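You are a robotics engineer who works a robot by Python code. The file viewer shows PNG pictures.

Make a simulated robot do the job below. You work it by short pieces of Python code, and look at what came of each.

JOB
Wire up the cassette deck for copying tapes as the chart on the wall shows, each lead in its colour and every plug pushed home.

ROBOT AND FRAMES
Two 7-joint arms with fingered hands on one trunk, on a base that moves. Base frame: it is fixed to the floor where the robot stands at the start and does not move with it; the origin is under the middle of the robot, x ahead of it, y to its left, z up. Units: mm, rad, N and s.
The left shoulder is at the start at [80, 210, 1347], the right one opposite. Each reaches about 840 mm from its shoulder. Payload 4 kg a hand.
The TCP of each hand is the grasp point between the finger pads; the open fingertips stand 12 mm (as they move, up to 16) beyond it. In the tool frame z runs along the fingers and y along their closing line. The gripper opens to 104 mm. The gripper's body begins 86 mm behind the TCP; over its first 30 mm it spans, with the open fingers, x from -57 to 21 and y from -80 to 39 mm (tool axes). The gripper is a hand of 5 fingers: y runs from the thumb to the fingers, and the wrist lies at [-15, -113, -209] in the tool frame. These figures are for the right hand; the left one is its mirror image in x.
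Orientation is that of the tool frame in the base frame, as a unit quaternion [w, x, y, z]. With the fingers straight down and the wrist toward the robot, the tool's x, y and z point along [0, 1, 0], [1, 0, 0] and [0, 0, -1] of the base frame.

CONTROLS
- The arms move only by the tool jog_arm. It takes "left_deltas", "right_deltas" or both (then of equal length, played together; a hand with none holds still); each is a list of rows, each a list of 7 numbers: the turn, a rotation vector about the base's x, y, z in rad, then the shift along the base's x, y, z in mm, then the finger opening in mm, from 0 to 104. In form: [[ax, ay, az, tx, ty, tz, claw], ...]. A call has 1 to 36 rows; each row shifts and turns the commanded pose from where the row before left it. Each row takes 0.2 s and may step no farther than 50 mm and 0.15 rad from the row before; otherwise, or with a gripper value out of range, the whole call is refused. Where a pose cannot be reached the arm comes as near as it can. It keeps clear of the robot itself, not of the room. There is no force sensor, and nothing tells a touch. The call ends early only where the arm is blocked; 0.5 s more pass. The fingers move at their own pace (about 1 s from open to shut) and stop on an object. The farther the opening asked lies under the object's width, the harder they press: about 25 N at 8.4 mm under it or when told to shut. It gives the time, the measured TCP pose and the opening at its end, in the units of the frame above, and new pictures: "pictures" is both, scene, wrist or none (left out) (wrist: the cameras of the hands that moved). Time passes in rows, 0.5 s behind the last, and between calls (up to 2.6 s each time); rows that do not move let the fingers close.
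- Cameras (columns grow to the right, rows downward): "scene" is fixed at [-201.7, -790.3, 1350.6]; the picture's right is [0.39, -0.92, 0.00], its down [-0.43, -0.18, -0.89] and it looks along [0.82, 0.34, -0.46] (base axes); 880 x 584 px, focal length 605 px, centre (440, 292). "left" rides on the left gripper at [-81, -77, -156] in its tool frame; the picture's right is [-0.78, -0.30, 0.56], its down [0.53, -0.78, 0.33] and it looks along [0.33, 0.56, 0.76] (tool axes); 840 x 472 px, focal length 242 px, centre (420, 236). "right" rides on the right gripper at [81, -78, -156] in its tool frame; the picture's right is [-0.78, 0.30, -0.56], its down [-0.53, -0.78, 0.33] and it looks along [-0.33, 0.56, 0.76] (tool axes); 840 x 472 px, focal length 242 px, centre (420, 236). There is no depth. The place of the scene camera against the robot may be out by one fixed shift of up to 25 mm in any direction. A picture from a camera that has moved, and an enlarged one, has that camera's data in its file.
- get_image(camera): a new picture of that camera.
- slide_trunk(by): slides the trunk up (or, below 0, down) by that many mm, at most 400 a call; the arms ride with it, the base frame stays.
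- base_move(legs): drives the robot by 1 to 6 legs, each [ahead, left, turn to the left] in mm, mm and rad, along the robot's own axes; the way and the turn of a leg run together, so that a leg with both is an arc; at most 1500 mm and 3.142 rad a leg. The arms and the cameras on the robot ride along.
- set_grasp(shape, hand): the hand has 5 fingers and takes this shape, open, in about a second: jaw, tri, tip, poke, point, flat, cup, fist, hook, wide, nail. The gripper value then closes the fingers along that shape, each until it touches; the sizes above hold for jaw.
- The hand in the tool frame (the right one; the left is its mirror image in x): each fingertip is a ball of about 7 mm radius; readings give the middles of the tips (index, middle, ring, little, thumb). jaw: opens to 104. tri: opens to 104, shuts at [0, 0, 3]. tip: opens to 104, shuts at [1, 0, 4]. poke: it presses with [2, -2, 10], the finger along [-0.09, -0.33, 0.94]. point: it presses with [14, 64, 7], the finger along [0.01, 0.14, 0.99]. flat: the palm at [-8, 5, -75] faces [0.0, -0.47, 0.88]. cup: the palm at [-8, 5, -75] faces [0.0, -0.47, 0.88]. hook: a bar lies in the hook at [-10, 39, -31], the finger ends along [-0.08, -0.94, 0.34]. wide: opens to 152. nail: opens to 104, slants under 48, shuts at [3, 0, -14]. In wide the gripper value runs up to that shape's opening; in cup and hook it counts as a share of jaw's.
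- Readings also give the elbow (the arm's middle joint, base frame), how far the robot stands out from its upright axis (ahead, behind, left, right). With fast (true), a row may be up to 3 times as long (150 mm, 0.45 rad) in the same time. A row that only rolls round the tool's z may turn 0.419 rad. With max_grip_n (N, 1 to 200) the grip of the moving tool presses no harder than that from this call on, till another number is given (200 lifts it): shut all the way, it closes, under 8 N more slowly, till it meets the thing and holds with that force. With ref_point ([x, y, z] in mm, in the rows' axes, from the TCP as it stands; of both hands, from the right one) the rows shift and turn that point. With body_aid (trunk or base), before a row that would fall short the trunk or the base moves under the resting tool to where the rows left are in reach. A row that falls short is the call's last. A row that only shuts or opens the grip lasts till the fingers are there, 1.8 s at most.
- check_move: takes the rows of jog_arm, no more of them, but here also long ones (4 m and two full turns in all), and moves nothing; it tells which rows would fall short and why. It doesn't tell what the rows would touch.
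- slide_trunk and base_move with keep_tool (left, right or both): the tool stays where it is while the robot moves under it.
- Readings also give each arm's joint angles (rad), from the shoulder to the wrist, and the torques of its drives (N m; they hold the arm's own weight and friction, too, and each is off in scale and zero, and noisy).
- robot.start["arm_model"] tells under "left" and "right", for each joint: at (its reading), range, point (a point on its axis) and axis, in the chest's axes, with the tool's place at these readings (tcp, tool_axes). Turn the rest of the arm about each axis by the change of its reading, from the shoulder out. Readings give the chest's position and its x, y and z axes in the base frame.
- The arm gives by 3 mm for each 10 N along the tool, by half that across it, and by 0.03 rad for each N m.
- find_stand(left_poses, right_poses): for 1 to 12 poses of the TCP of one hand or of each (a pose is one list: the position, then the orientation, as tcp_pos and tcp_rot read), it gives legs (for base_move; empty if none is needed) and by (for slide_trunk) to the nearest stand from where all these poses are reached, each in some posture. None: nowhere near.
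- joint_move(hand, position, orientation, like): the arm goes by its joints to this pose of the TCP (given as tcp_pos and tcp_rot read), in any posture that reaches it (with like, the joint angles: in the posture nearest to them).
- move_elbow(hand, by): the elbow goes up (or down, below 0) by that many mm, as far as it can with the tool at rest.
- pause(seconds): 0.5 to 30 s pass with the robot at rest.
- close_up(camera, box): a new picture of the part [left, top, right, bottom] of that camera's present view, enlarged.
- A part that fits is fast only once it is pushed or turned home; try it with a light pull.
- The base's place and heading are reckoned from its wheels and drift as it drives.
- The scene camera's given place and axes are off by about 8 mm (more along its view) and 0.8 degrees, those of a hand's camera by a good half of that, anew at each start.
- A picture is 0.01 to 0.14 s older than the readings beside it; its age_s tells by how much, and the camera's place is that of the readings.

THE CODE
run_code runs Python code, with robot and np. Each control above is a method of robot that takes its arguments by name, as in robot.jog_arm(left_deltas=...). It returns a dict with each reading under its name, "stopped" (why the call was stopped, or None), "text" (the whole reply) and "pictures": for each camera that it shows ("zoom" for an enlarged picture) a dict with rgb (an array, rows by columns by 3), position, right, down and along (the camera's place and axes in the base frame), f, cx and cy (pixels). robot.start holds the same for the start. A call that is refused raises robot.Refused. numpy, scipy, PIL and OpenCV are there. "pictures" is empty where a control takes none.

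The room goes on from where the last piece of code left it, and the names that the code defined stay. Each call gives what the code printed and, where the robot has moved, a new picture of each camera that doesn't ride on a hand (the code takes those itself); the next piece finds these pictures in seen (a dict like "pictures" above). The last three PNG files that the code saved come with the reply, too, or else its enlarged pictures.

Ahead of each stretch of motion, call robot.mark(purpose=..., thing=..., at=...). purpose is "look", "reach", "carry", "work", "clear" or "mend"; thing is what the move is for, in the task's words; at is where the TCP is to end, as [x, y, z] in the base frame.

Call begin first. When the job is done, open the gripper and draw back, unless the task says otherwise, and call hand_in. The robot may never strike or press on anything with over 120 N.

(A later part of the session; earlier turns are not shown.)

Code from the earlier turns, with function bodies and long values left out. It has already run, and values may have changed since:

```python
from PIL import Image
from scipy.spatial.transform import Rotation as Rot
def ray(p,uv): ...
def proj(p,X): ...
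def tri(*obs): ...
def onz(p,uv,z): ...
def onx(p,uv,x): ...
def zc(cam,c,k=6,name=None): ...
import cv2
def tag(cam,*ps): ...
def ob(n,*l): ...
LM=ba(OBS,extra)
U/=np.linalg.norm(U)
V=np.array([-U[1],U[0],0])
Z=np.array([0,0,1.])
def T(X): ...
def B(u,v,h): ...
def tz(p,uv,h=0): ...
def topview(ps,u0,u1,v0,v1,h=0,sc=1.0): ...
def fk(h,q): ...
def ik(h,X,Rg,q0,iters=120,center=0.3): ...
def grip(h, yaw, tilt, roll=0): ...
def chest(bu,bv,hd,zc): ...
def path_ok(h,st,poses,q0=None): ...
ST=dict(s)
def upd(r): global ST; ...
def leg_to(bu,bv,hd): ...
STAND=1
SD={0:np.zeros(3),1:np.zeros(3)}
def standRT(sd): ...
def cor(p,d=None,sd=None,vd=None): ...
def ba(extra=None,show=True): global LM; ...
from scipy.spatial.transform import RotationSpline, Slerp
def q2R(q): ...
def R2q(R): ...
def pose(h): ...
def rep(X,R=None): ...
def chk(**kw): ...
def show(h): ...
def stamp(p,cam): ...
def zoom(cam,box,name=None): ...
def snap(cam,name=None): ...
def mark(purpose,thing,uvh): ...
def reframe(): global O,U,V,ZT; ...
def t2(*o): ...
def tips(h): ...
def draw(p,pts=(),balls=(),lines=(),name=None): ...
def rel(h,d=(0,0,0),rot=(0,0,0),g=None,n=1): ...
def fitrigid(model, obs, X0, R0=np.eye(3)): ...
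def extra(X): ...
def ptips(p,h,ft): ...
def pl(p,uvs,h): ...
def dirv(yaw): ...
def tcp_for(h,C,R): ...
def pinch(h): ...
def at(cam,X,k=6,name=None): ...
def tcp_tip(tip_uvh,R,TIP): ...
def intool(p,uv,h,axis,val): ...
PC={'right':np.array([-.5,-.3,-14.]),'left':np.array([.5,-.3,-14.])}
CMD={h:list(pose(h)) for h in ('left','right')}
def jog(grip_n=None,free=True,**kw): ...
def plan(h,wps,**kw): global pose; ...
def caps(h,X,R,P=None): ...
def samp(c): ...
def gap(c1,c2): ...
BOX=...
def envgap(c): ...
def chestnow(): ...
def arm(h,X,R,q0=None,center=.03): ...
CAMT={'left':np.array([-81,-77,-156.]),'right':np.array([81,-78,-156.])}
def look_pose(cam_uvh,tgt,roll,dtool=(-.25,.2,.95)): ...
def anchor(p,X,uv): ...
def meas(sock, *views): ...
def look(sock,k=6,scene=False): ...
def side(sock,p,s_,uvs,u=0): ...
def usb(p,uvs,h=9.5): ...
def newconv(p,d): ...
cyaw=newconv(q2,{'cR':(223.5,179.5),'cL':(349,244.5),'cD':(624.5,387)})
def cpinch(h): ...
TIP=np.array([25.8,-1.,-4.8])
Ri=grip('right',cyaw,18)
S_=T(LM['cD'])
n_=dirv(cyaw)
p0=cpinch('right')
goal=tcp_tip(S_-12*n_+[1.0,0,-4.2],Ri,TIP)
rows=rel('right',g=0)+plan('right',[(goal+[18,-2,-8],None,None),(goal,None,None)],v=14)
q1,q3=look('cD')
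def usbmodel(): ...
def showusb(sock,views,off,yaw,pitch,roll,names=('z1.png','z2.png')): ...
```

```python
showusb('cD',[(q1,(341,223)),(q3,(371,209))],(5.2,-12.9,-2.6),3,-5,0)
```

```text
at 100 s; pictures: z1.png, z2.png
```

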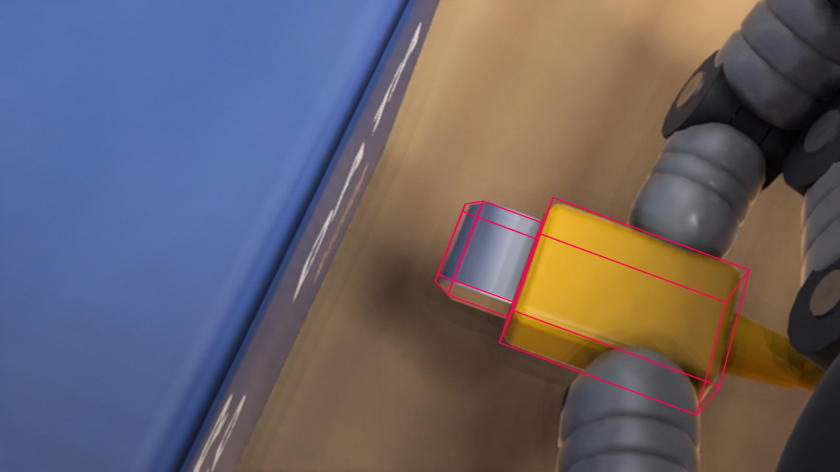

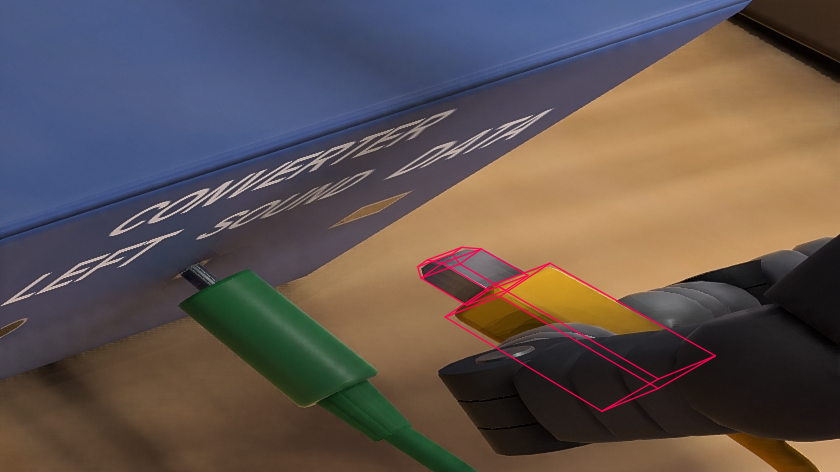

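```python
def relabout(h,P_tool,d,rot,n=2,g=None):
    # turn by rot (deg about U,V,Z) round a point of the tool, and shift that point by d
    X,R=CMD[h];Rr=Rot.from_rotvec(np.radians(rot[0]*U+rot[1]*V+rot[2]*Z)).as_matrix()
    dd=R@P_tool-Rr@R@P_tool;return rel(h,np.array(d)+[dd@U,dd@V,dd[2]],rot,g,n)
mark('work','yellow lead',T(CMD['right'][0])+[-5.5,23,0])
jog(right=relabout('right',PC['right'],(-5.3,10,.6),(4,0,-.5),n=3))
q1,q3=look('cD')
```

```text
right tcp [149.4 -11.5  23.4] w 11.9 q [-0.11, 0.16, -0.27, 1.42, -0.69, -1.49, 2.08] elbow [ 149.9 -388.1  190.8]
  err [ 0.4 -0.  -0.9] [-0.2  0.3  0.3] tau [-0.65, 7.74, 0.02, 4.54, -0.96, -0.06, 0.05] t 100.7
at 101 s; pictures: scene, z1.png, z2.png
```

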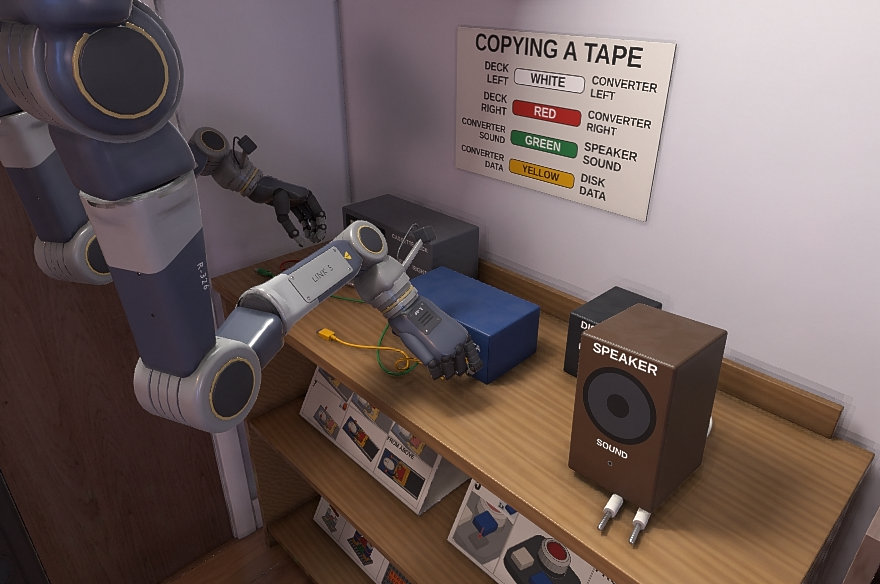

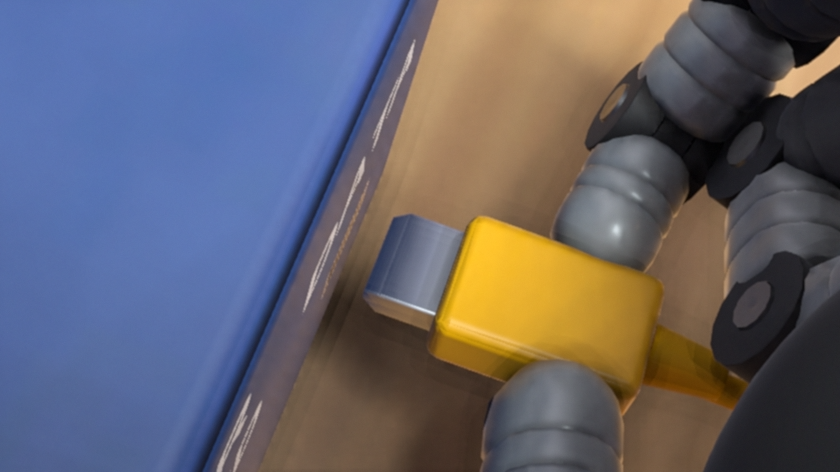

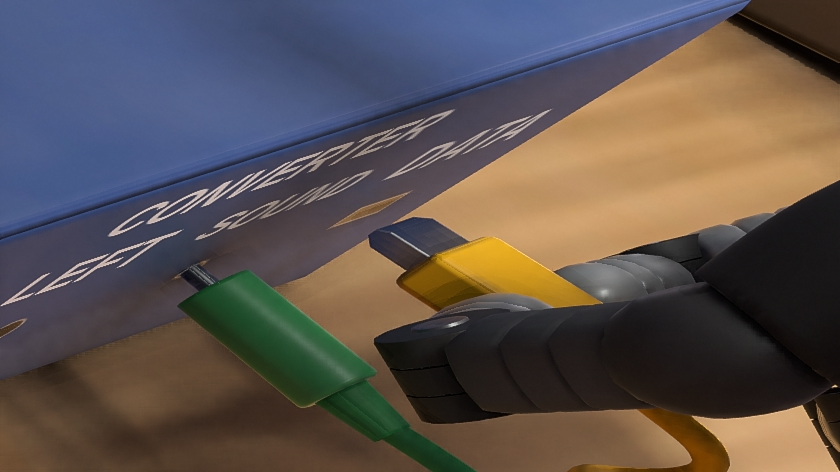

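```python
o=meas('cD',(q1,(346,238),[(393,217),(365,293),(412,215),(378,292),(463,232),(436,316)]),(q3,(371,209),[(412,217),(369,235),(431,218),(388,229),(468,240),(431,257)]))
c_=(T(o[2])+T(o[3]))/2-T(LM['cD']);print(c_)
showusb('cD',[(q1,(346,238)),(q3,(371,209))],(c_[0],c_[1]+1.8,c_[2]-2.3),2.5,-1,0)
```

```text
pt 0 [ 5.  -4.2  0.5] [0.0, 0.0]
pt 1 [-5.2 -4.8 -1.3] [0.0, 0.0]
pt 2 [ 5.3 -6.2  2.2] [0.1, 0.1]
pt 3 [-6.1 -6.1  2.2] [0.2, 0.2]
pt 4 [  5.7 -12.8   2.6] [0.1, 0.1]
pt 5 [ -6.1 -13.9   2.6] [0.1, 0.1]
anchor shifts [3.8, 1.2]
len 14.8 yaw -48.9 pitch -8.0
[-0.4 -6.1  2.2]
at 101 s; pictures: z1.png, z2.png
```

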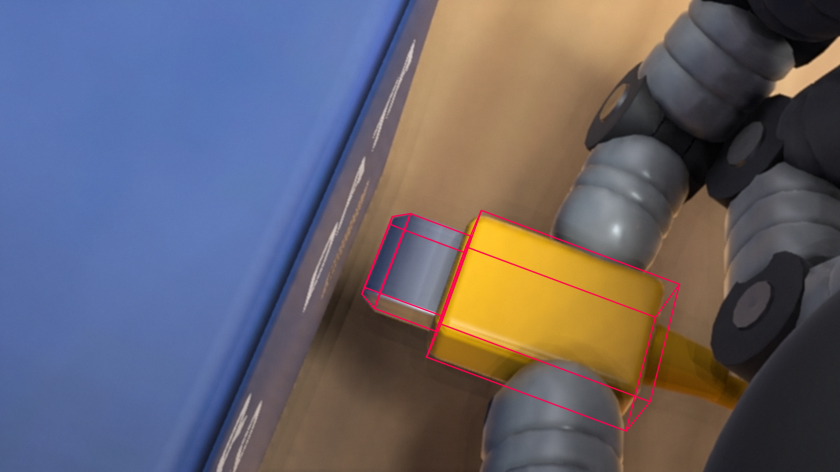

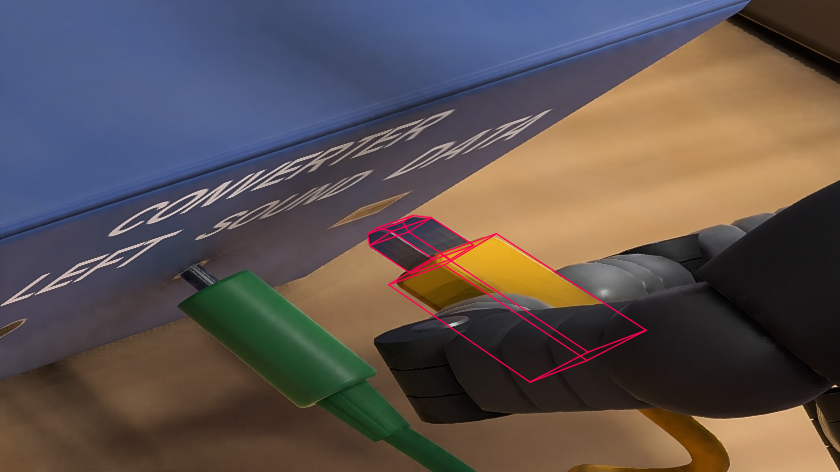

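```python
jog(right=rel('right',3*n_+[.5,0,.1])+rel('right',8.5*n_,n=3),free=False)
q1,q3=look('cD')
```

```text
right tcp [150.3  -4.   22.9] w 11.9 q [-0.11, 0.19, -0.26, 1.38, -0.68, -1.49, 2.07] elbow [ 148.3 -376.5  194.6]
  err [ 1.2 -4.  -1.3] [-0.5  0.2 -0.1] tau [-1.15, 10.72, -0.6, 6.09, -1.1, 1.67, 0.12] t 101.9
at 102 s; pictures: scene, z1.png, z2.png
```

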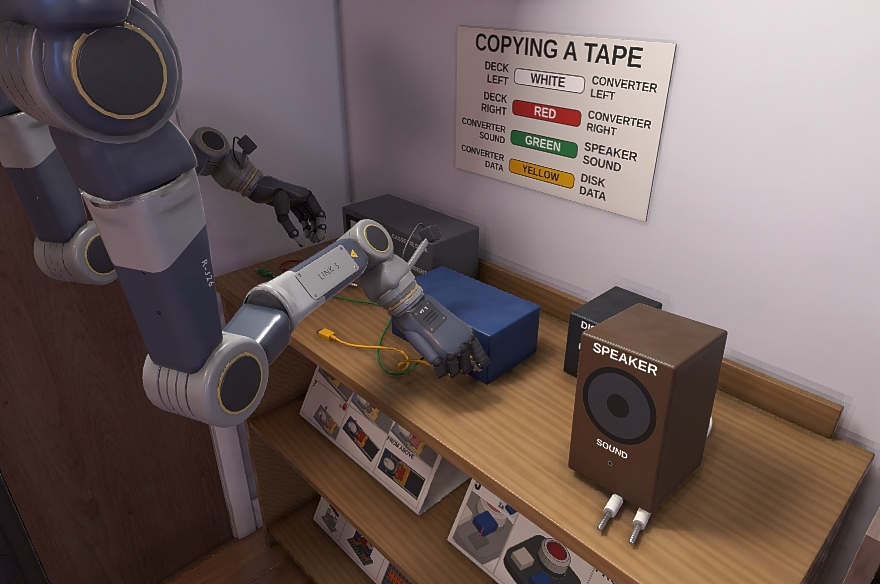

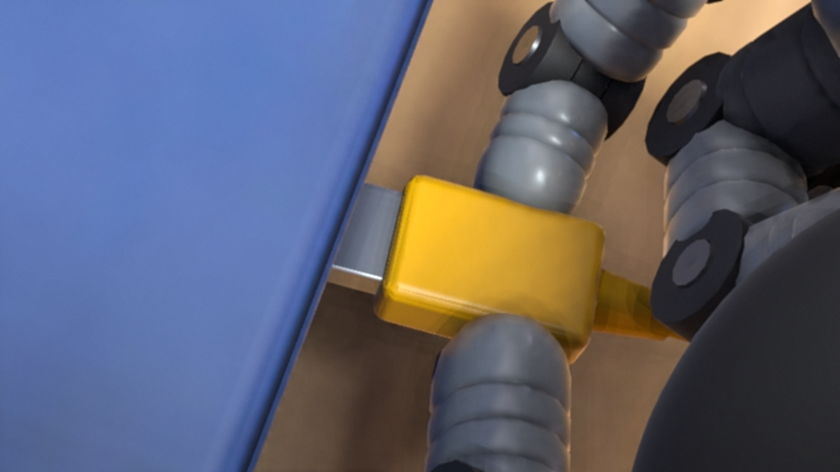

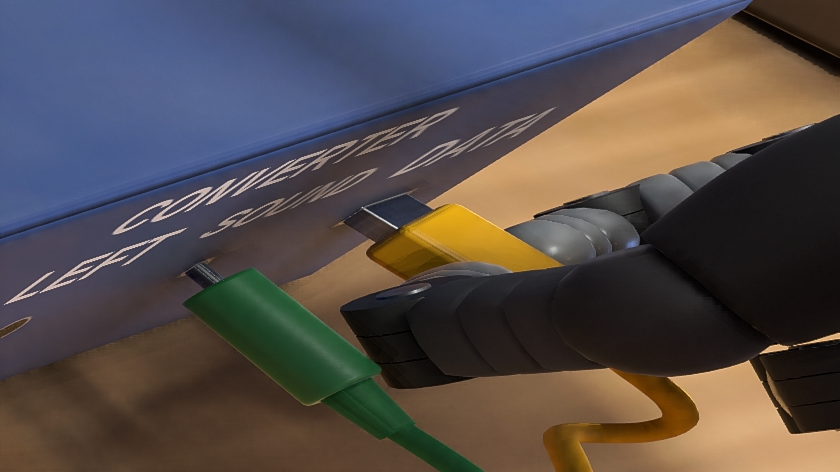

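```python
def toolR(yaw_y,pitch=0,lean=0):
    # yaw_y: direction of tool y, deg clockwise from +v; pitch: fingers lean toward +y; lean: fingers lean toward +x
    a=np.radians(yaw_y);y=V*np.cos(a)+U*np.sin(a);z=-Z;x=np.cross(y,z)
    return np.array([x,y,z]).T@Rot.from_euler('XY',[-pitch,lean],degrees=True).as_matrix()
rc=[]
for u,v,ti in ((150,-5,22),(150,-28,22),(101,-25,22),(101,-50,22)):
    Rr=grip('right',2,ti);Xr=B(*tcp_for('right',(u,v,37),Rr));qr,e,m,Pr=arm('right',Xr,Rr,center=0);rc.append(caps('right',Xr,Rr,Pr))
res=[]
for yy in (70,90,110):
  for pi in (0,20,40):
    for le in (-20,0,20):
      for u in (70,100):
        R=toolR(yy,pi,le);X=B(u,105,98);q,e,m,P=arm('left',X,R);cl=caps('left',X,R,P);g=envgap(cl[:2]+cl[4:]);k=min(g,key=g.get)
        if e<.01: res.append((round(min(gap(cl,x) for x in rc)),yy,pi,le,u,round(m,2),round(q[3],2),T(P[3]),k,round(g[k])))
for x in sorted(res,key=lambda x:-x[0])[:14]: print(x)
```

```text
(36, 90, 40, 20, 70, np.float64(0.42), np.float64(0.46), array([-214.3, -233.4,  262.4]), 'deck', 25)
(27, 70, 40, 0, 70, np.float64(0.49), np.float64(0.52), array([-213.2, -239.9,  257.6]), 'deck', 24)
(23, 90, 40, 20, 100, np.float64(0.33), np.float64(0.37), array([-201. , -225.7,  272.7]), 'deck', 27)
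(17, 90, 20, 20, 70, np.float64(0.65), np.float64(0.69), array([-209.5, -234.4,  262.9]), 'conv', 49)
(14, 110, 0, 20, 70, np.float64(0.3), np.float64(0.33), array([-180.8, -182. ,  330.6]), 'conv', 54)
(7, 70, 40, 0, 100, np.float64(0.4), np.float64(0.44), array([-200.2, -232.6,  267. ]), 'deck', 29)
(-1, 70, 0, 0, 100, np.float64(0.18), np.float64(0.21), array([-152.7, -181.8,  350.6]), 'conv', 53)
(-2, 70, 0, 0, 70, np.float64(0.37), np.float64(0.4), array([-172.6, -189.9,  324.3]), 'conv', 53)
(-8, 90, 20, 20, 100, np.float64(0.56), np.float64(0.6), array([-196.1, -226.8,  273.4]), 'conv', 49)
(-9, 70, 20, 0, 70, np.float64(0.59), np.float64(0.63), array([-203.1, -224.8,  272.8]), 'conv', 48)
(-11, 110, 0, 20, 100, np.float64(0.08), np.float64(0.11), array([-158.3, -173.3,  360.9]), 'conv', 54)
(-15, 70, 40, 20, 70, np.float64(0.83), np.float64(0.86), array([-224.1, -299.9,  220. ]), 'conv', 32)
(-22, 90, 0, 20, 70, np.float64(0.63), np.float64(0.67), array([-188.5, -215.5,  286.8]), 'conv', 54)
(-27, 70, 0, 20, 100, np.float64(0.65), np.float64(0.69), array([-166.8, -228.4,  284.3]), 'conv', 54)
at 102 s; pictures: none, as the robot has not moved
```

```python
def capsflat(X,R,P):
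    f=lambda p:X+R@(np.array(p)*[-1,1,1])
    c=caps('left',X,R,P);c[2]=(f((-15,10,-88)),f((-15,95,-35)),30);c[3]=(f((15,-40,-110)),f((45,10,-80)),16);c[0]=(f((-17,-50,-135)),f((-17,0,-95)),36);return c
PALM=np.array([8,5,-75.]);res=[]
for yy in (55,65,75,85):
  for pi in (22,28):
    for u in (35,60,85):
      for v in (70,90):
        R=toolR(yy,pi,0);X=B(u,v,88)-R@PALM;q,e,m,P=arm('left',X,R);cl=capsflat(X,R,P);g=envgap([cl[1]]+cl[4:]);k=min(g,key=g.get)
        if e<.01: res.append((round(min(gap(cl,x) for x in rc)),yy,pi,u,v,round(m,2),round(q[3],2),T(P[3]),k,round(g[k]),T(X+R@CAMT['left'])))
for x in sorted(res,key=lambda x:-x[0])[:16]: print(x)
```

```text
(34, 75, 22, 35, 90, np.float64(0.15), np.float64(0.19), array([-200.9, -207.7,  290. ]), 'conv', 2, array([-44.7, -23.5, 132.4]))
(29, 75, 28, 35, 70, np.float64(0.31), np.float64(0.34), array([-207.8, -233.9,  263.7]), 'conv', -4, array([-48.6, -44.5, 121. ]))
(22, 75, 22, 35, 70, np.float64(0.39), np.float64(0.43), array([-208.2, -237.1,  261.1]), 'conv', 2, array([-44.7, -43.5, 132.4]))
(16, 65, 28, 35, 90, np.float64(0.36), np.float64(0.39), array([-205.5, -242. ,  258. ]), 'conv', -7, array([-27.5, -37.3, 121. ]))
(11, 75, 28, 60, 70, np.float64(0.2), np.float64(0.24), array([-194.9, -224.3,  276.1]), 'conv', -16, array([-23.6, -44.5, 121. ]))
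(10, 65, 22, 35, 90, np.float64(0.43), np.float64(0.46), array([-206.1, -243. ,  257.1]), 'conv', 0, array([-23.8, -35.6, 132.4]))
(7, 65, 28, 35, 70, np.float64(0.53), np.float64(0.56), array([-212.9, -266.4,  239.6]), 'conv', -7, array([-27.5, -57.3, 121. ]))
(4, 75, 22, 60, 70, np.float64(0.3), np.float64(0.34), array([-195.8, -228.8,  271.7]), 'conv', -6, array([-19.7, -43.5, 132.4]))
(-1, 65, 22, 35, 70, np.float64(0.58), np.float64(0.62), array([-213.3, -265.4,  240.1]), 'conv', 0, array([-23.8, -55.6, 132.4]))
(-1, 65, 28, 60, 90, np.float64(0.26), np.float64(0.3), array([-192.7, -233. ,  269.3]), 'conv', -17, array([ -2.5, -37.3, 121. ]))
(-6, 75, 28, 85, 70, np.float64(0.02), np.float64(0.06), array([-179. , -209.1,  297.6]), 'conv', -17, array([  1.4, -44.5, 121. ]))
(-7, 55, 28, 35, 90, np.float64(0.53), np.float64(0.57), array([-210.2, -268.5,  239. ]), 'conv', -12, array([ -4.4, -46.2, 121. ]))
(-7, 65, 22, 60, 90, np.float64(0.34), np.float64(0.37), array([-193.6, -234.6,  267.6]), 'conv', -6, array([  1.2, -35.6, 132.4]))
(-12, 65, 28, 60, 70, np.float64(0.45), np.float64(0.49), array([-201.8, -258.2,  247.6]), 'conv', -17, array([ -2.5, -57.3, 121. ]))
(-12, 65, 28, 85, 90, np.float64(0.11), np.float64(0.14), array([-176.9, -220.1,  287.3]), 'conv', -17, array([ 22.5, -37.3, 121. ]))
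(-13, 55, 22, 35, 90, np.float64(0.58), np.float64(0.62), array([-210.5, -266.2,  240.2]), 'conv', -3, array([ -1.1, -43.9, 132.4]))
at 102 s; pictures: none, as the robot has not moved
```

```python
def sim(h,rows,other=None,skip=(),every=2,q0=None,start=None):
    X,R=CMD[h] if start is None else start;q=np.array(ST[h+'_joint angles']) if q0 is None else q0;S_=standRT(SD[STAND])[0];worst={};go=1e9;mm=9
    for i,row in enumerate(rows):
        X=X+S_@np.array(row[3:6]);R=Rot.from_rotvec(S_@np.array(row[:3])).as_matrix()@R
        if i%every and i<len(rows)-1: continue
        q,e,m,P=arm(h,X,R,q0=q,center=.02);c=caps(h,X,R,P);mm=min(mm,m if e<.01 else -1)
        for k,v in envgap(c).items(): worst[k]=min(worst.get(k,1e9),round(v))
        if other: go=min(go,min(gap(c,o) for o in other))
    print('gaps',{k:v for k,v in worst.items() if v<60},'other',round(go),'margin',round(mm,2),'q',q.round(2).tolist(),'elbow',T(P[3]))
def nowcaps(h):
    X,R=pose(h);c,Rc=chestnow();P=fk(h,ST[h+'_joint angles'])[2]@Rc.T+c;return caps(h,X,R,P)
BOX['conv']=(-35,184,6,141,0,88)
RS=toolR(85,33,15)
def slerp(A,B_,t): return Slerp([0,1],Rot.from_matrix([A,B_]))(t).as_matrix()
R0=CMD['left'][1]
rowsL=plan('left',[((-200,35,165),slerp(R0,RS,.35),10),((-50,85,160),slerp(R0,RS,.9),3),((70,100,115),RS,3,.8)])
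print(len(rowsL));sim('left',rowsL,rc);chk(left=rowsL)
```

```text
15
gaps {'deck': 29, 'conv': 8} other 21 margin 0.65 q [-0.33, 0.72, 0.1, 0.7, 1.22, -0.98, -1.77] elbow [-210.7 -246.9  253. ]
every row is in reach
left fingertips at the last pose, as now bent (base frame): [[625.0, -514.0, 925.0], [641.0, -517.0, 928.0], [656.0, -517.0, 935.0], [670.0, -515.0, 950.0], [640.0, -483.0, 906.0]]
at 102 s; pictures: scene
```

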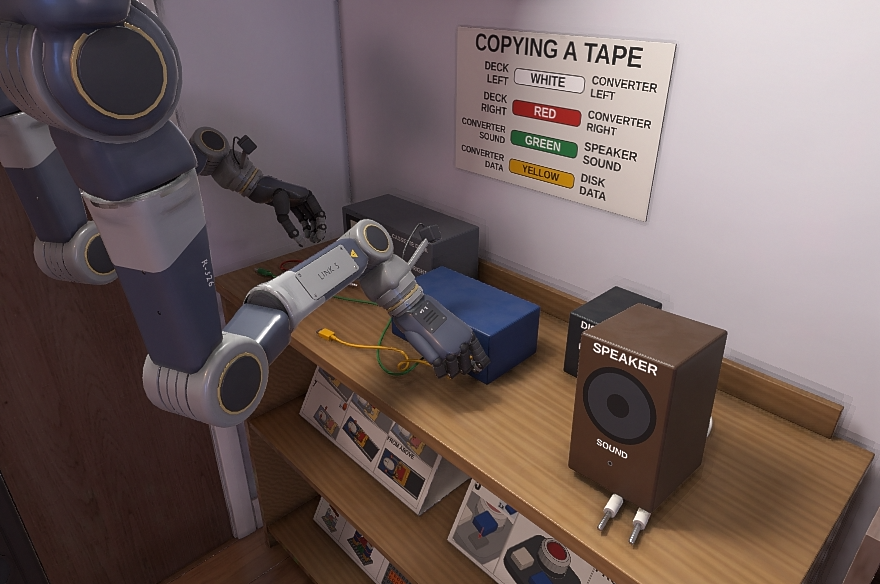

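```python
mark('work','converter',(70,100,90))
jog(left=rowsL,right=rel('right',-2*n_),free=False)
print([T(x) for x in tips('left')])
at('scene',B(70,90,110),4,'z1.png');snap('left','z2.png');
```

```text
left tcp [ 65.8  97.3 115.3] w 4.6 q [-0.33, 0.69, 0.1, 0.74, 1.21, -0.99, -1.76] elbow [-216.1 -254.7  251.5]
right tcp [149.5  -2.8  24.5] w 11.4 q [-0.11, 0.19, -0.27, 1.39, -0.68, -1.49, 2.07] elbow [ 148.  -378.9  194.5]
  err [-4.2 -2.7  0.3] [0.2 0.1 0.2] tau [0.26, 12.45, 0.97, 6.46, 1.09, -0.06, 0.08] t 105.6
  err [ 0.3 -0.8  0.3] [-0.2 -0.   0.2] tau [-0.21, 9.43, 0.28, 5.33, -1.33, 0.75, 0.12] t 105.6
[array([ 76.3,  93.3, 115.6]), array([ 71. , 109.5, 119.3]), array([ 67.6, 124.8, 126.3]), array([ 59.8, 134.2, 139.8]), array([ 59.8,  97.3, 107.9])]
at 106 s; pictures: scene, z1.png, z2.png
```

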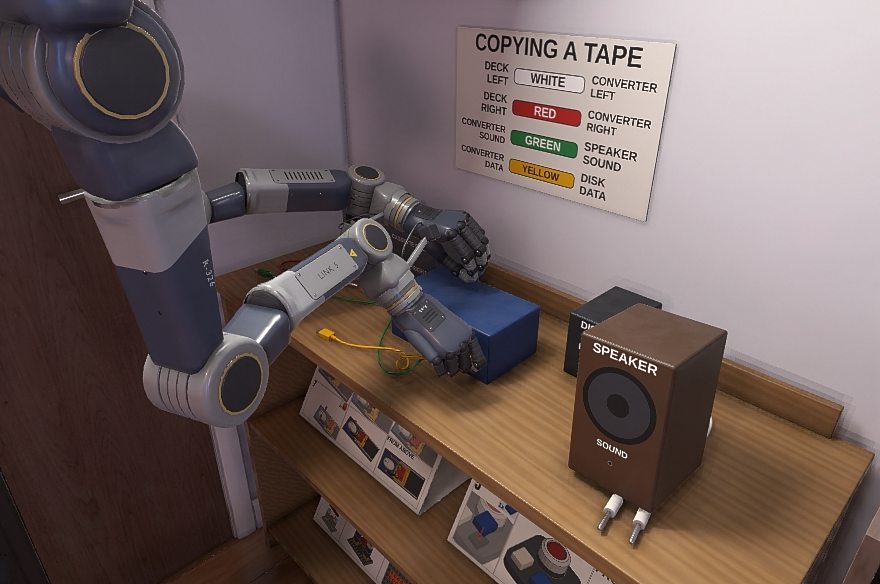

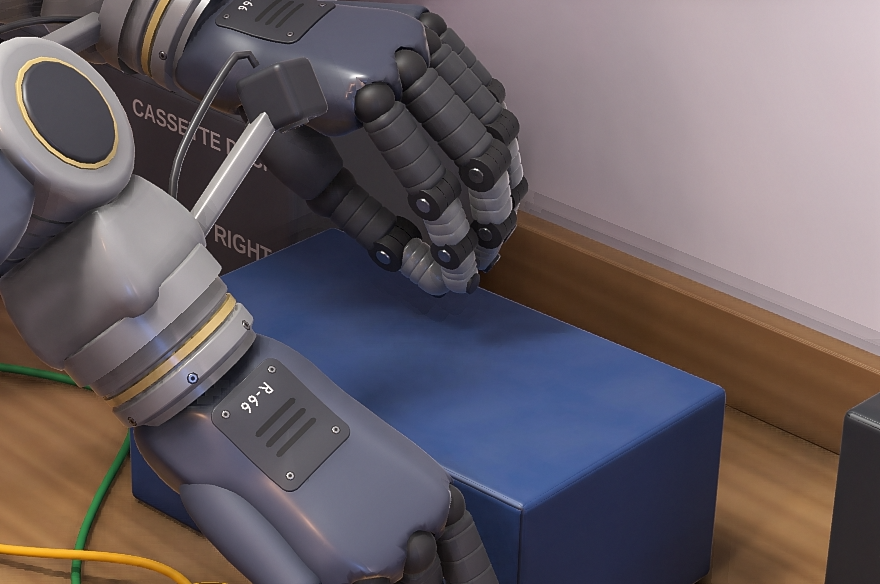

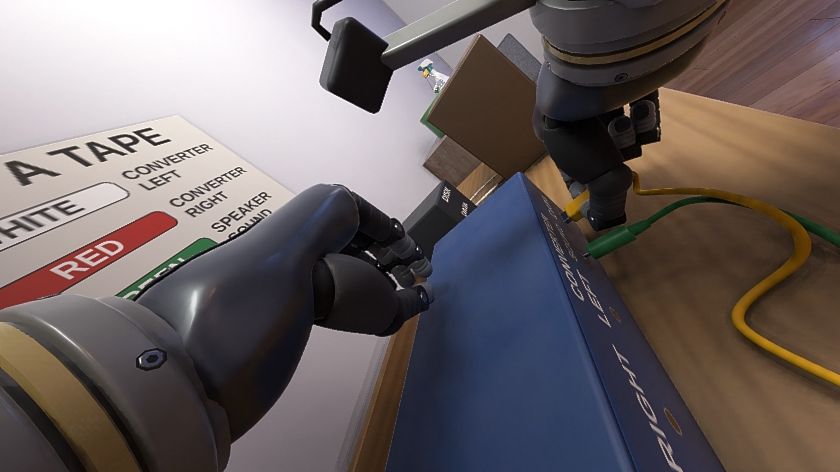

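```python
def force(h,tau0,P_tool=np.zeros(3)):
    q=np.array(ST[h+'_joint angles']);x,R,P,A=fk(h,q);c,Rc=chestnow();J=np.cross(A,x+R@P_tool-P)/1000
    dt=np.array(ST[h+'_joint torques'])-tau0;w=np.array([.4,.4,.5,.5,1,1,1]);F=Rc@np.linalg.lstsq(J*w[:,None],dt*w,rcond=None)[0]
    return np.array([F@U,F@V,F[2]])
tauL=np.array(ST['left_joint torques'])
jog(left=rel('left',(12,0,-11))+rel('left',(0,0,-18),n=3),free=False)
print('F exerted',force('left',tauL),[T(x) for x in tips('left')[[0,4]]])
at('scene',B(70,90,110),4,'z1.png');q3=at('left',LM['cD']-10*V,5,'z2.png');
```

```text
left tcp [79.  99.2 96.7] w 3.7 q [-0.36, 0.73, 0.13, 0.6, 1.27, -0.94, -1.88] elbow [-211.5 -245.1  257.4]
  err [-3.  -0.8 10.7] [ 0.3 -0.6  0.2] tau [-1.46, 6.9, -0.88, -0.32, -1.05, 0.64, -0.16] t 106.9
F exerted [  8.    5.6 -16.5] [array([89.8, 95.7, 96.8]), array([77.2, 99.5, 94.3])]
at 107 s; pictures: scene, z1.png, z2.png
```

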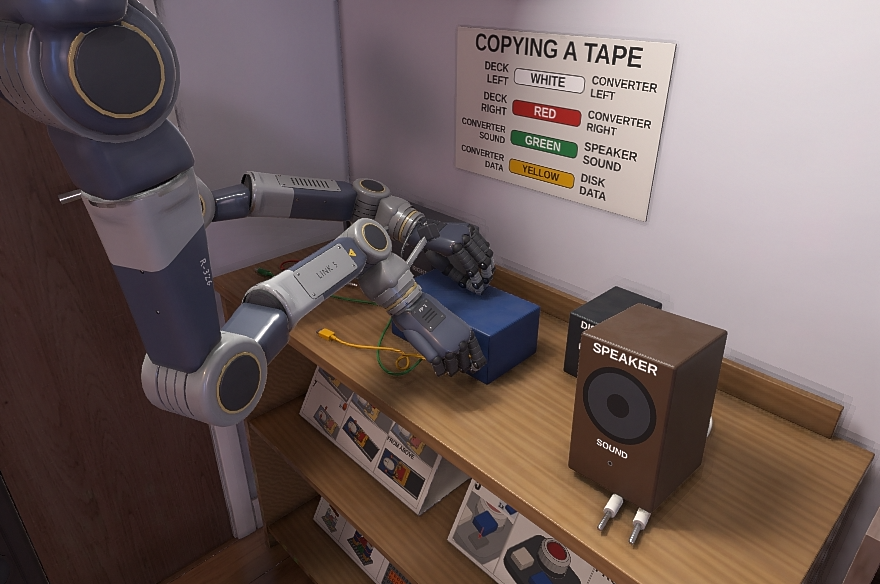

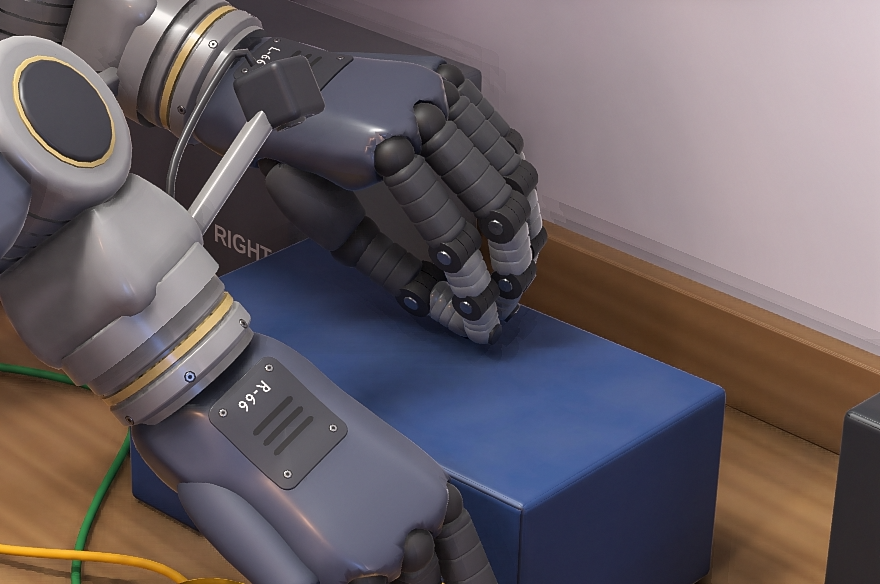

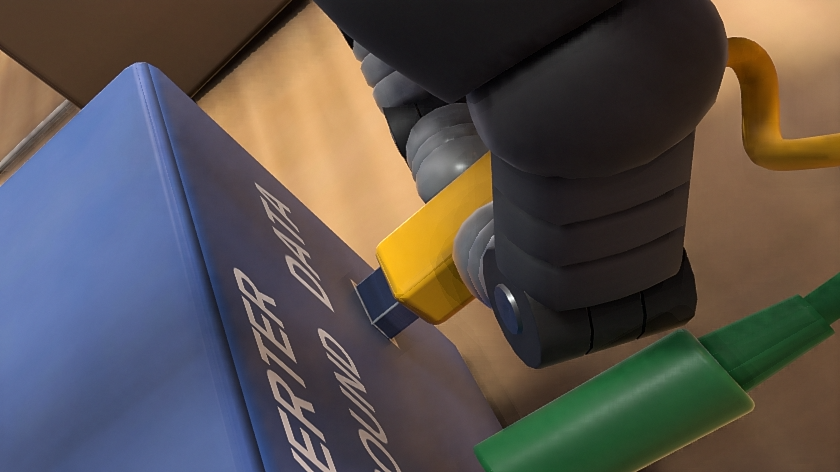

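```python
tauR=np.array([-0.65, 7.9, 0.02, 4.54, -0.96, -0.06, 0.05])
jog(left=rel('left',(-4,-8,-6),n=2),free=False);print('FL',force('left',tauL))
mark('work','yellow lead',T(CMD['right'][0])+[0,10,0])
jog(right=rel('right',15*n_+[0,0,1.],n=5),grip_n=25,free=False);print('FR',force('right',tauR,PC['right']),'FL',force('left',tauL))
q1,q3=look('cD',5)
```

```text
left tcp [79.1 96.3 95.7] w 3.7 q [-0.36, 0.7, 0.13, 0.64, 1.28, -0.94, -1.88] elbow [-209.2 -253.7  250.1]
  err [ 1.1  4.3 15.7] [ 1.1 -1.   0.5] tau [-0.91, -0.4, -1.67, -3.3, -2.58, -0.55, 0.13] t 107.8
FL [  0.9  -2.8 -21.1]
right tcp [151.5   3.2  22.6] w 11.5 q [-0.11, 0.22, -0.26, 1.34, -0.67, -1.49, 2.07] elbow [ 146.4 -366.7  195.3]
  err [ 2.9 -9.8 -2.6] [-0.7  0.3 -0.2] tau [-0.99, 16.66, -0.53, 8.54, -2.33, 3.61, 0.44] t 109.3
FR [-1.1 17.1  3.2] FL [ -5.3 -10.7 -23.7]
at 109 s; pictures: scene, z1.png, z2.png
```

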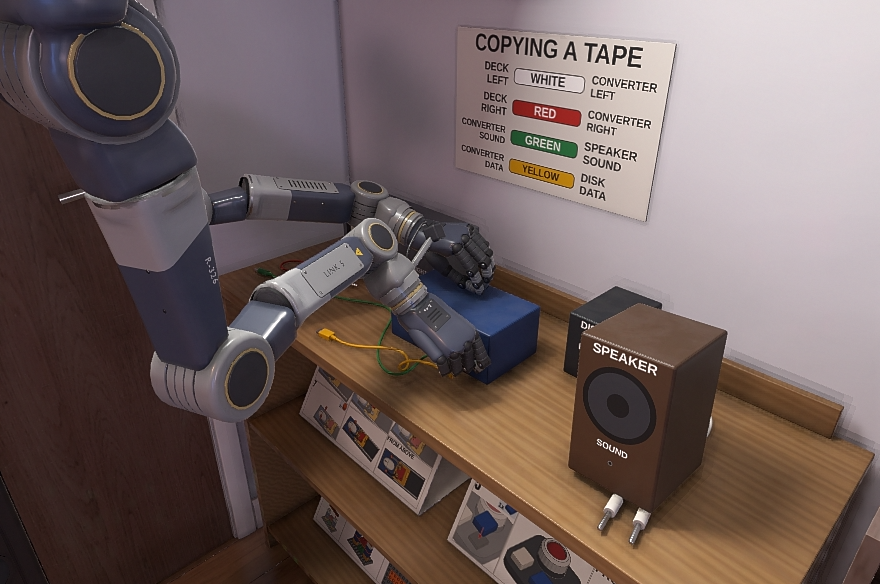

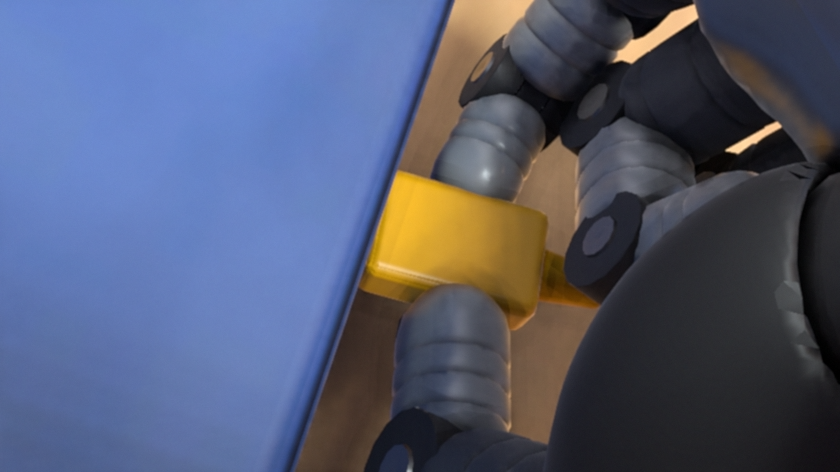

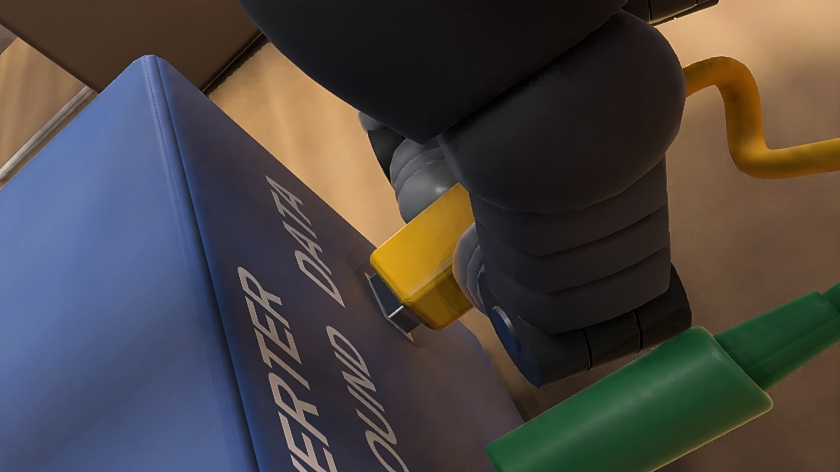

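```python
jog(right=rel('right',9*n_+[-.7,0,1.],n=3),free=False);print('FR',force('right',tauR,PC['right']),'FL',force('left',tauL))
q1,q3=look('cD',5)
```

```text
right tcp [150.2  11.8  21.5] w 11.4 q [-0.12, 0.26, -0.26, 1.3, -0.66, -1.48, 2.08] elbow [ 143.9 -359.1  197.9]
  err [  2.7 -10.2  -4.7] [-0.5  0.2 -0.4] tau [-1.51, 17.78, -0.87, 8.7, -2.27, 3.78, 0.39] t 110.4
FR [-2.2 17.9  3.7] FL [ -1.5  -5.7 -23.6]
at 110 s; pictures: scene, z1.png, z2.png
```

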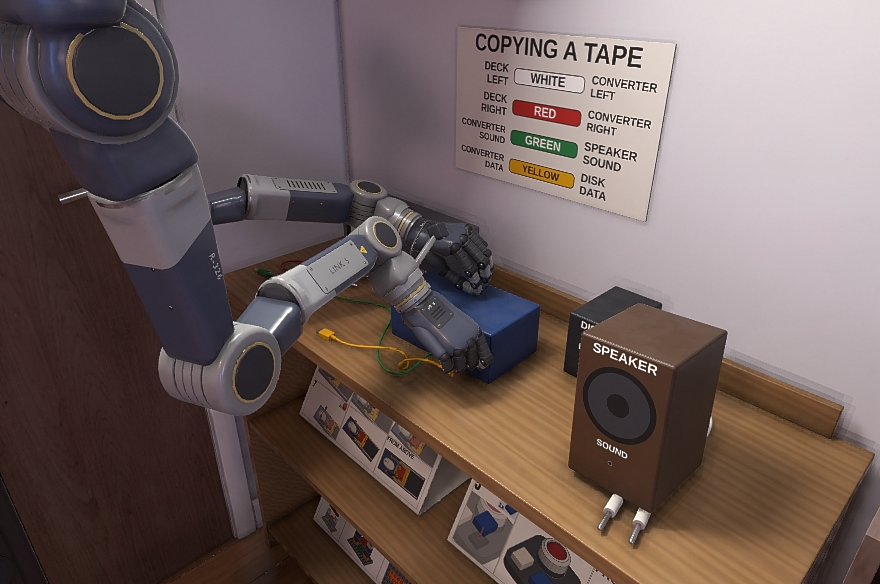

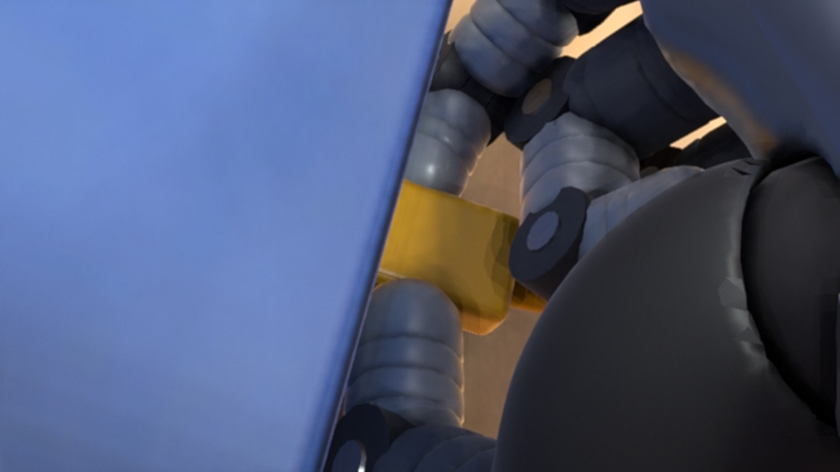

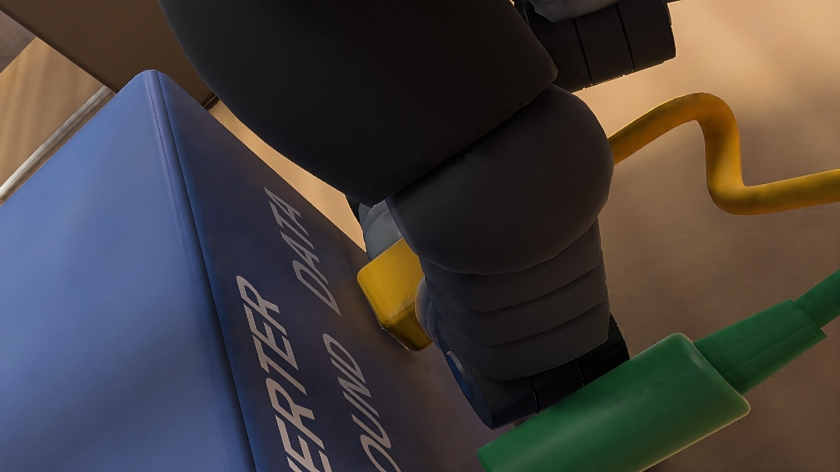

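```python
jog(right=rel('right',-14*n_+[.5,0,-1.5],n=3),free=False);print('FR',force('right',tauR,PC['right']),'FL',force('left',tauL))
q1=at('right',LM['cD']-8*V,6,'z1.png');q3=at('left',LM['cD']-8*V,6,'z2.png')
```

```text
right tcp [149.9   7.7  21.8] w 10.7 q [-0.11, 0.23, -0.26, 1.34, -0.67, -1.48, 2.08] elbow [ 143.1 -368.5  194.1]
  err [ 1.3 -0.3 -2.9] [-0.2  0.3  0.2] tau [-1.43, 8.62, -0.6, 6.35, -0.99, -0.36, -0.02] t 111.5
FR [-2.4 -3.9  5.8] FL [  2.1  -0.2 -24.2]
at 111 s; pictures: scene, z1.png, z2.png
```

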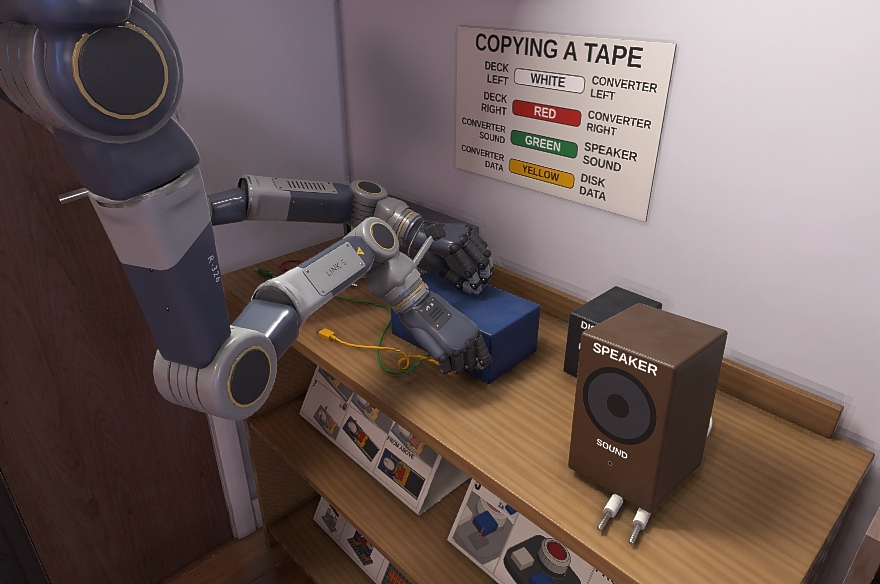

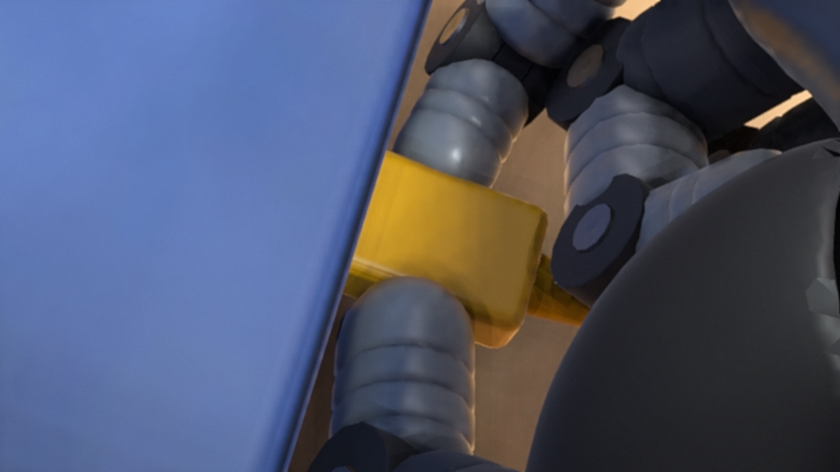

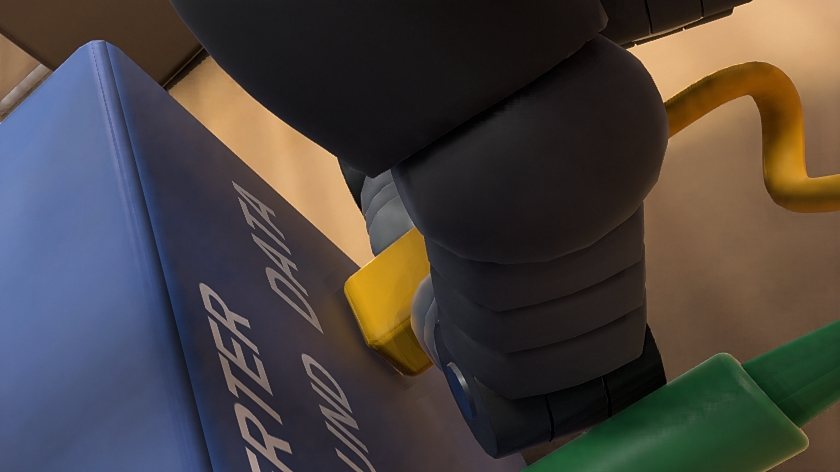

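```python
Ri=grip('right',cyaw,22);p0=cpinch('right');print(p0)
mark('clear','yellow lead',tcp_for('right',p0+[0,-15,20],Ri))
jog(right=rel('right',(2,0,-2),g=18),free=False)
rows=plan('right',[(tcp_for('right',p0+[2,-12,16],Ri),Ri,18,.8),(tcp_for('right',(125,-24,58),Ri),Ri,16),(tcp_for('right',(102.3,-28,52),Ri),Ri,15)],v=20)
mark('reach','green lead',tcp_for('right',(102.3,-27,35.6),Ri))
jog(right=rows);print(pinch('right'))
q1=at('right',(LM['cD']+LM['cS'])/2-14*V,3,'z1.png');q3=at('left',(LM['cD']+LM['cS'])/2-14*V,3.5,'z2.png');q4=at('right',LM['cD']-3*V,6,'z3.png')
```

```text
[148.5   2.3  37.4]
right tcp [150.1   7.   23.1] w 16.3 q [-0.11, 0.22, -0.26, 1.34, -0.67, -1.48, 2.07] elbow [ 147.7 -366.2  196.5]
  err [-0.5 -1.   0.4] [-0.2  0.2  0.1] tau [-0.6, 7.78, 0.07, 4.68, -0.65, 0.12, -0.07] t 112.2
right tcp [102.6 -22.6  36.6] w 15.5 q [-0.22, 0.2, -0.32, 1.42, -0.67, -1.63, 2.17] elbow [ 142.5 -373.7  196.6]
  err [ 0.2 -0.3 -2.6] [-0.2  0.2 -0.3] tau [-0.57, 7.9, 0.16, 4.52, -0.97, -0.05, 0.03] t 114.5
[102.5 -28.2  49.4]
at 115 s; pictures: scene, z1.png, z2.png, z3.png
```

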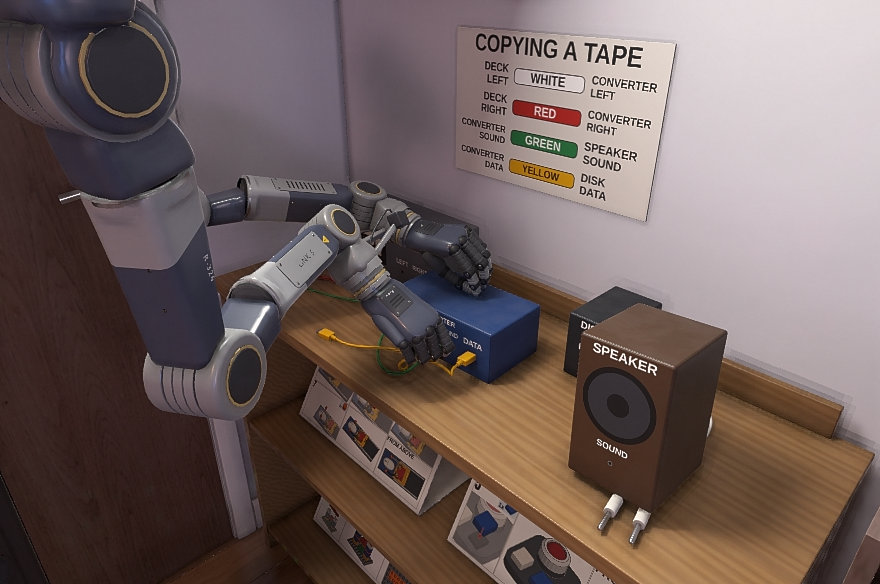

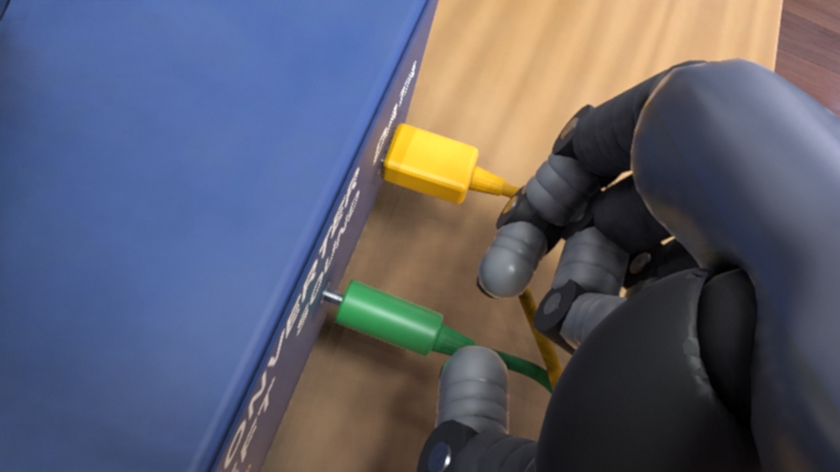

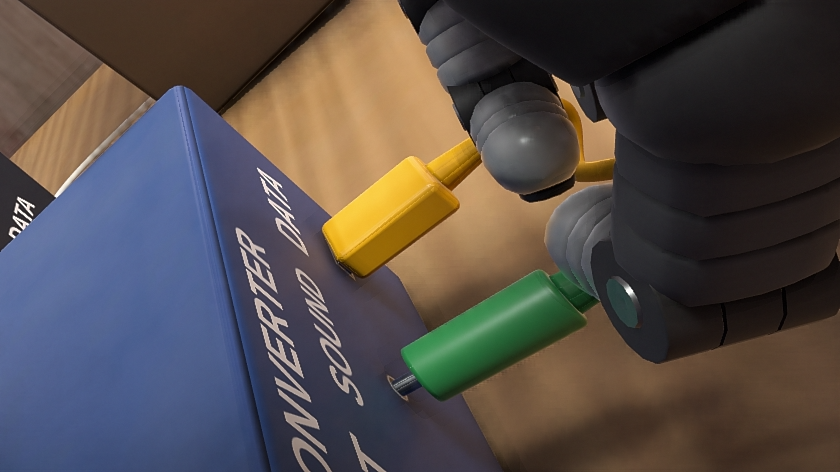

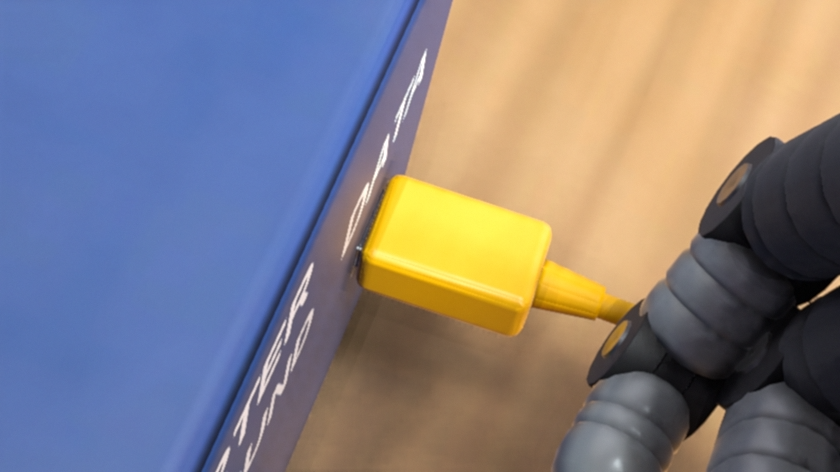

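```python
re_=tz(q1,(433,335),36.5);fr_=tz(q1,(344,302),36.5);print(re_,fr_,tz(q1,(326,295),36.5))
C=re_-7*n_;C[2]=35.6;d=C-cpinch('right');print(C,d)
jog(right=rel('right',d*[1,1,.6])+rel('right',d*[0,0,.4])+rel('right',g=0),grip_n=20,free=False);print(ST['right_fingertips'])
tauR=np.array(ST['right_joint torques'])
q1=at('right',LM['cS']-14*V,5,'z1.png');q3=at('left',LM['cS']-14*V,4,'z2.png')
```

```text
[101.5 -15.9  36.5] [100.2   8.8  36.5] [100.   13.9  36.5]
[101.7 -22.9  35.6] [ -0.6   5.1 -15.7]
right tcp [103.4 -17.6  21.7] w 5.2 q [-0.22, 0.22, -0.31, 1.35, -0.66, -1.59, 2.2] elbow [ 144.9 -367.2  194.7]
  err [ 1.6 -0.3 -1.1] [-0.1  0.  -0.3] tau [-0.5, 8.63, 0.08, 5.39, -1.25, 0.44, 0.08] t 116.6
[[4.5, 7.7, -14.1], [-7.4, -4.1, -53.5], [-24.8, -6.9, -59.1], [-35.9, -8.0, -65.5], [3.1, -12.6, -15.3]]
at 117 s; pictures: scene, z1.png, z2.png
```

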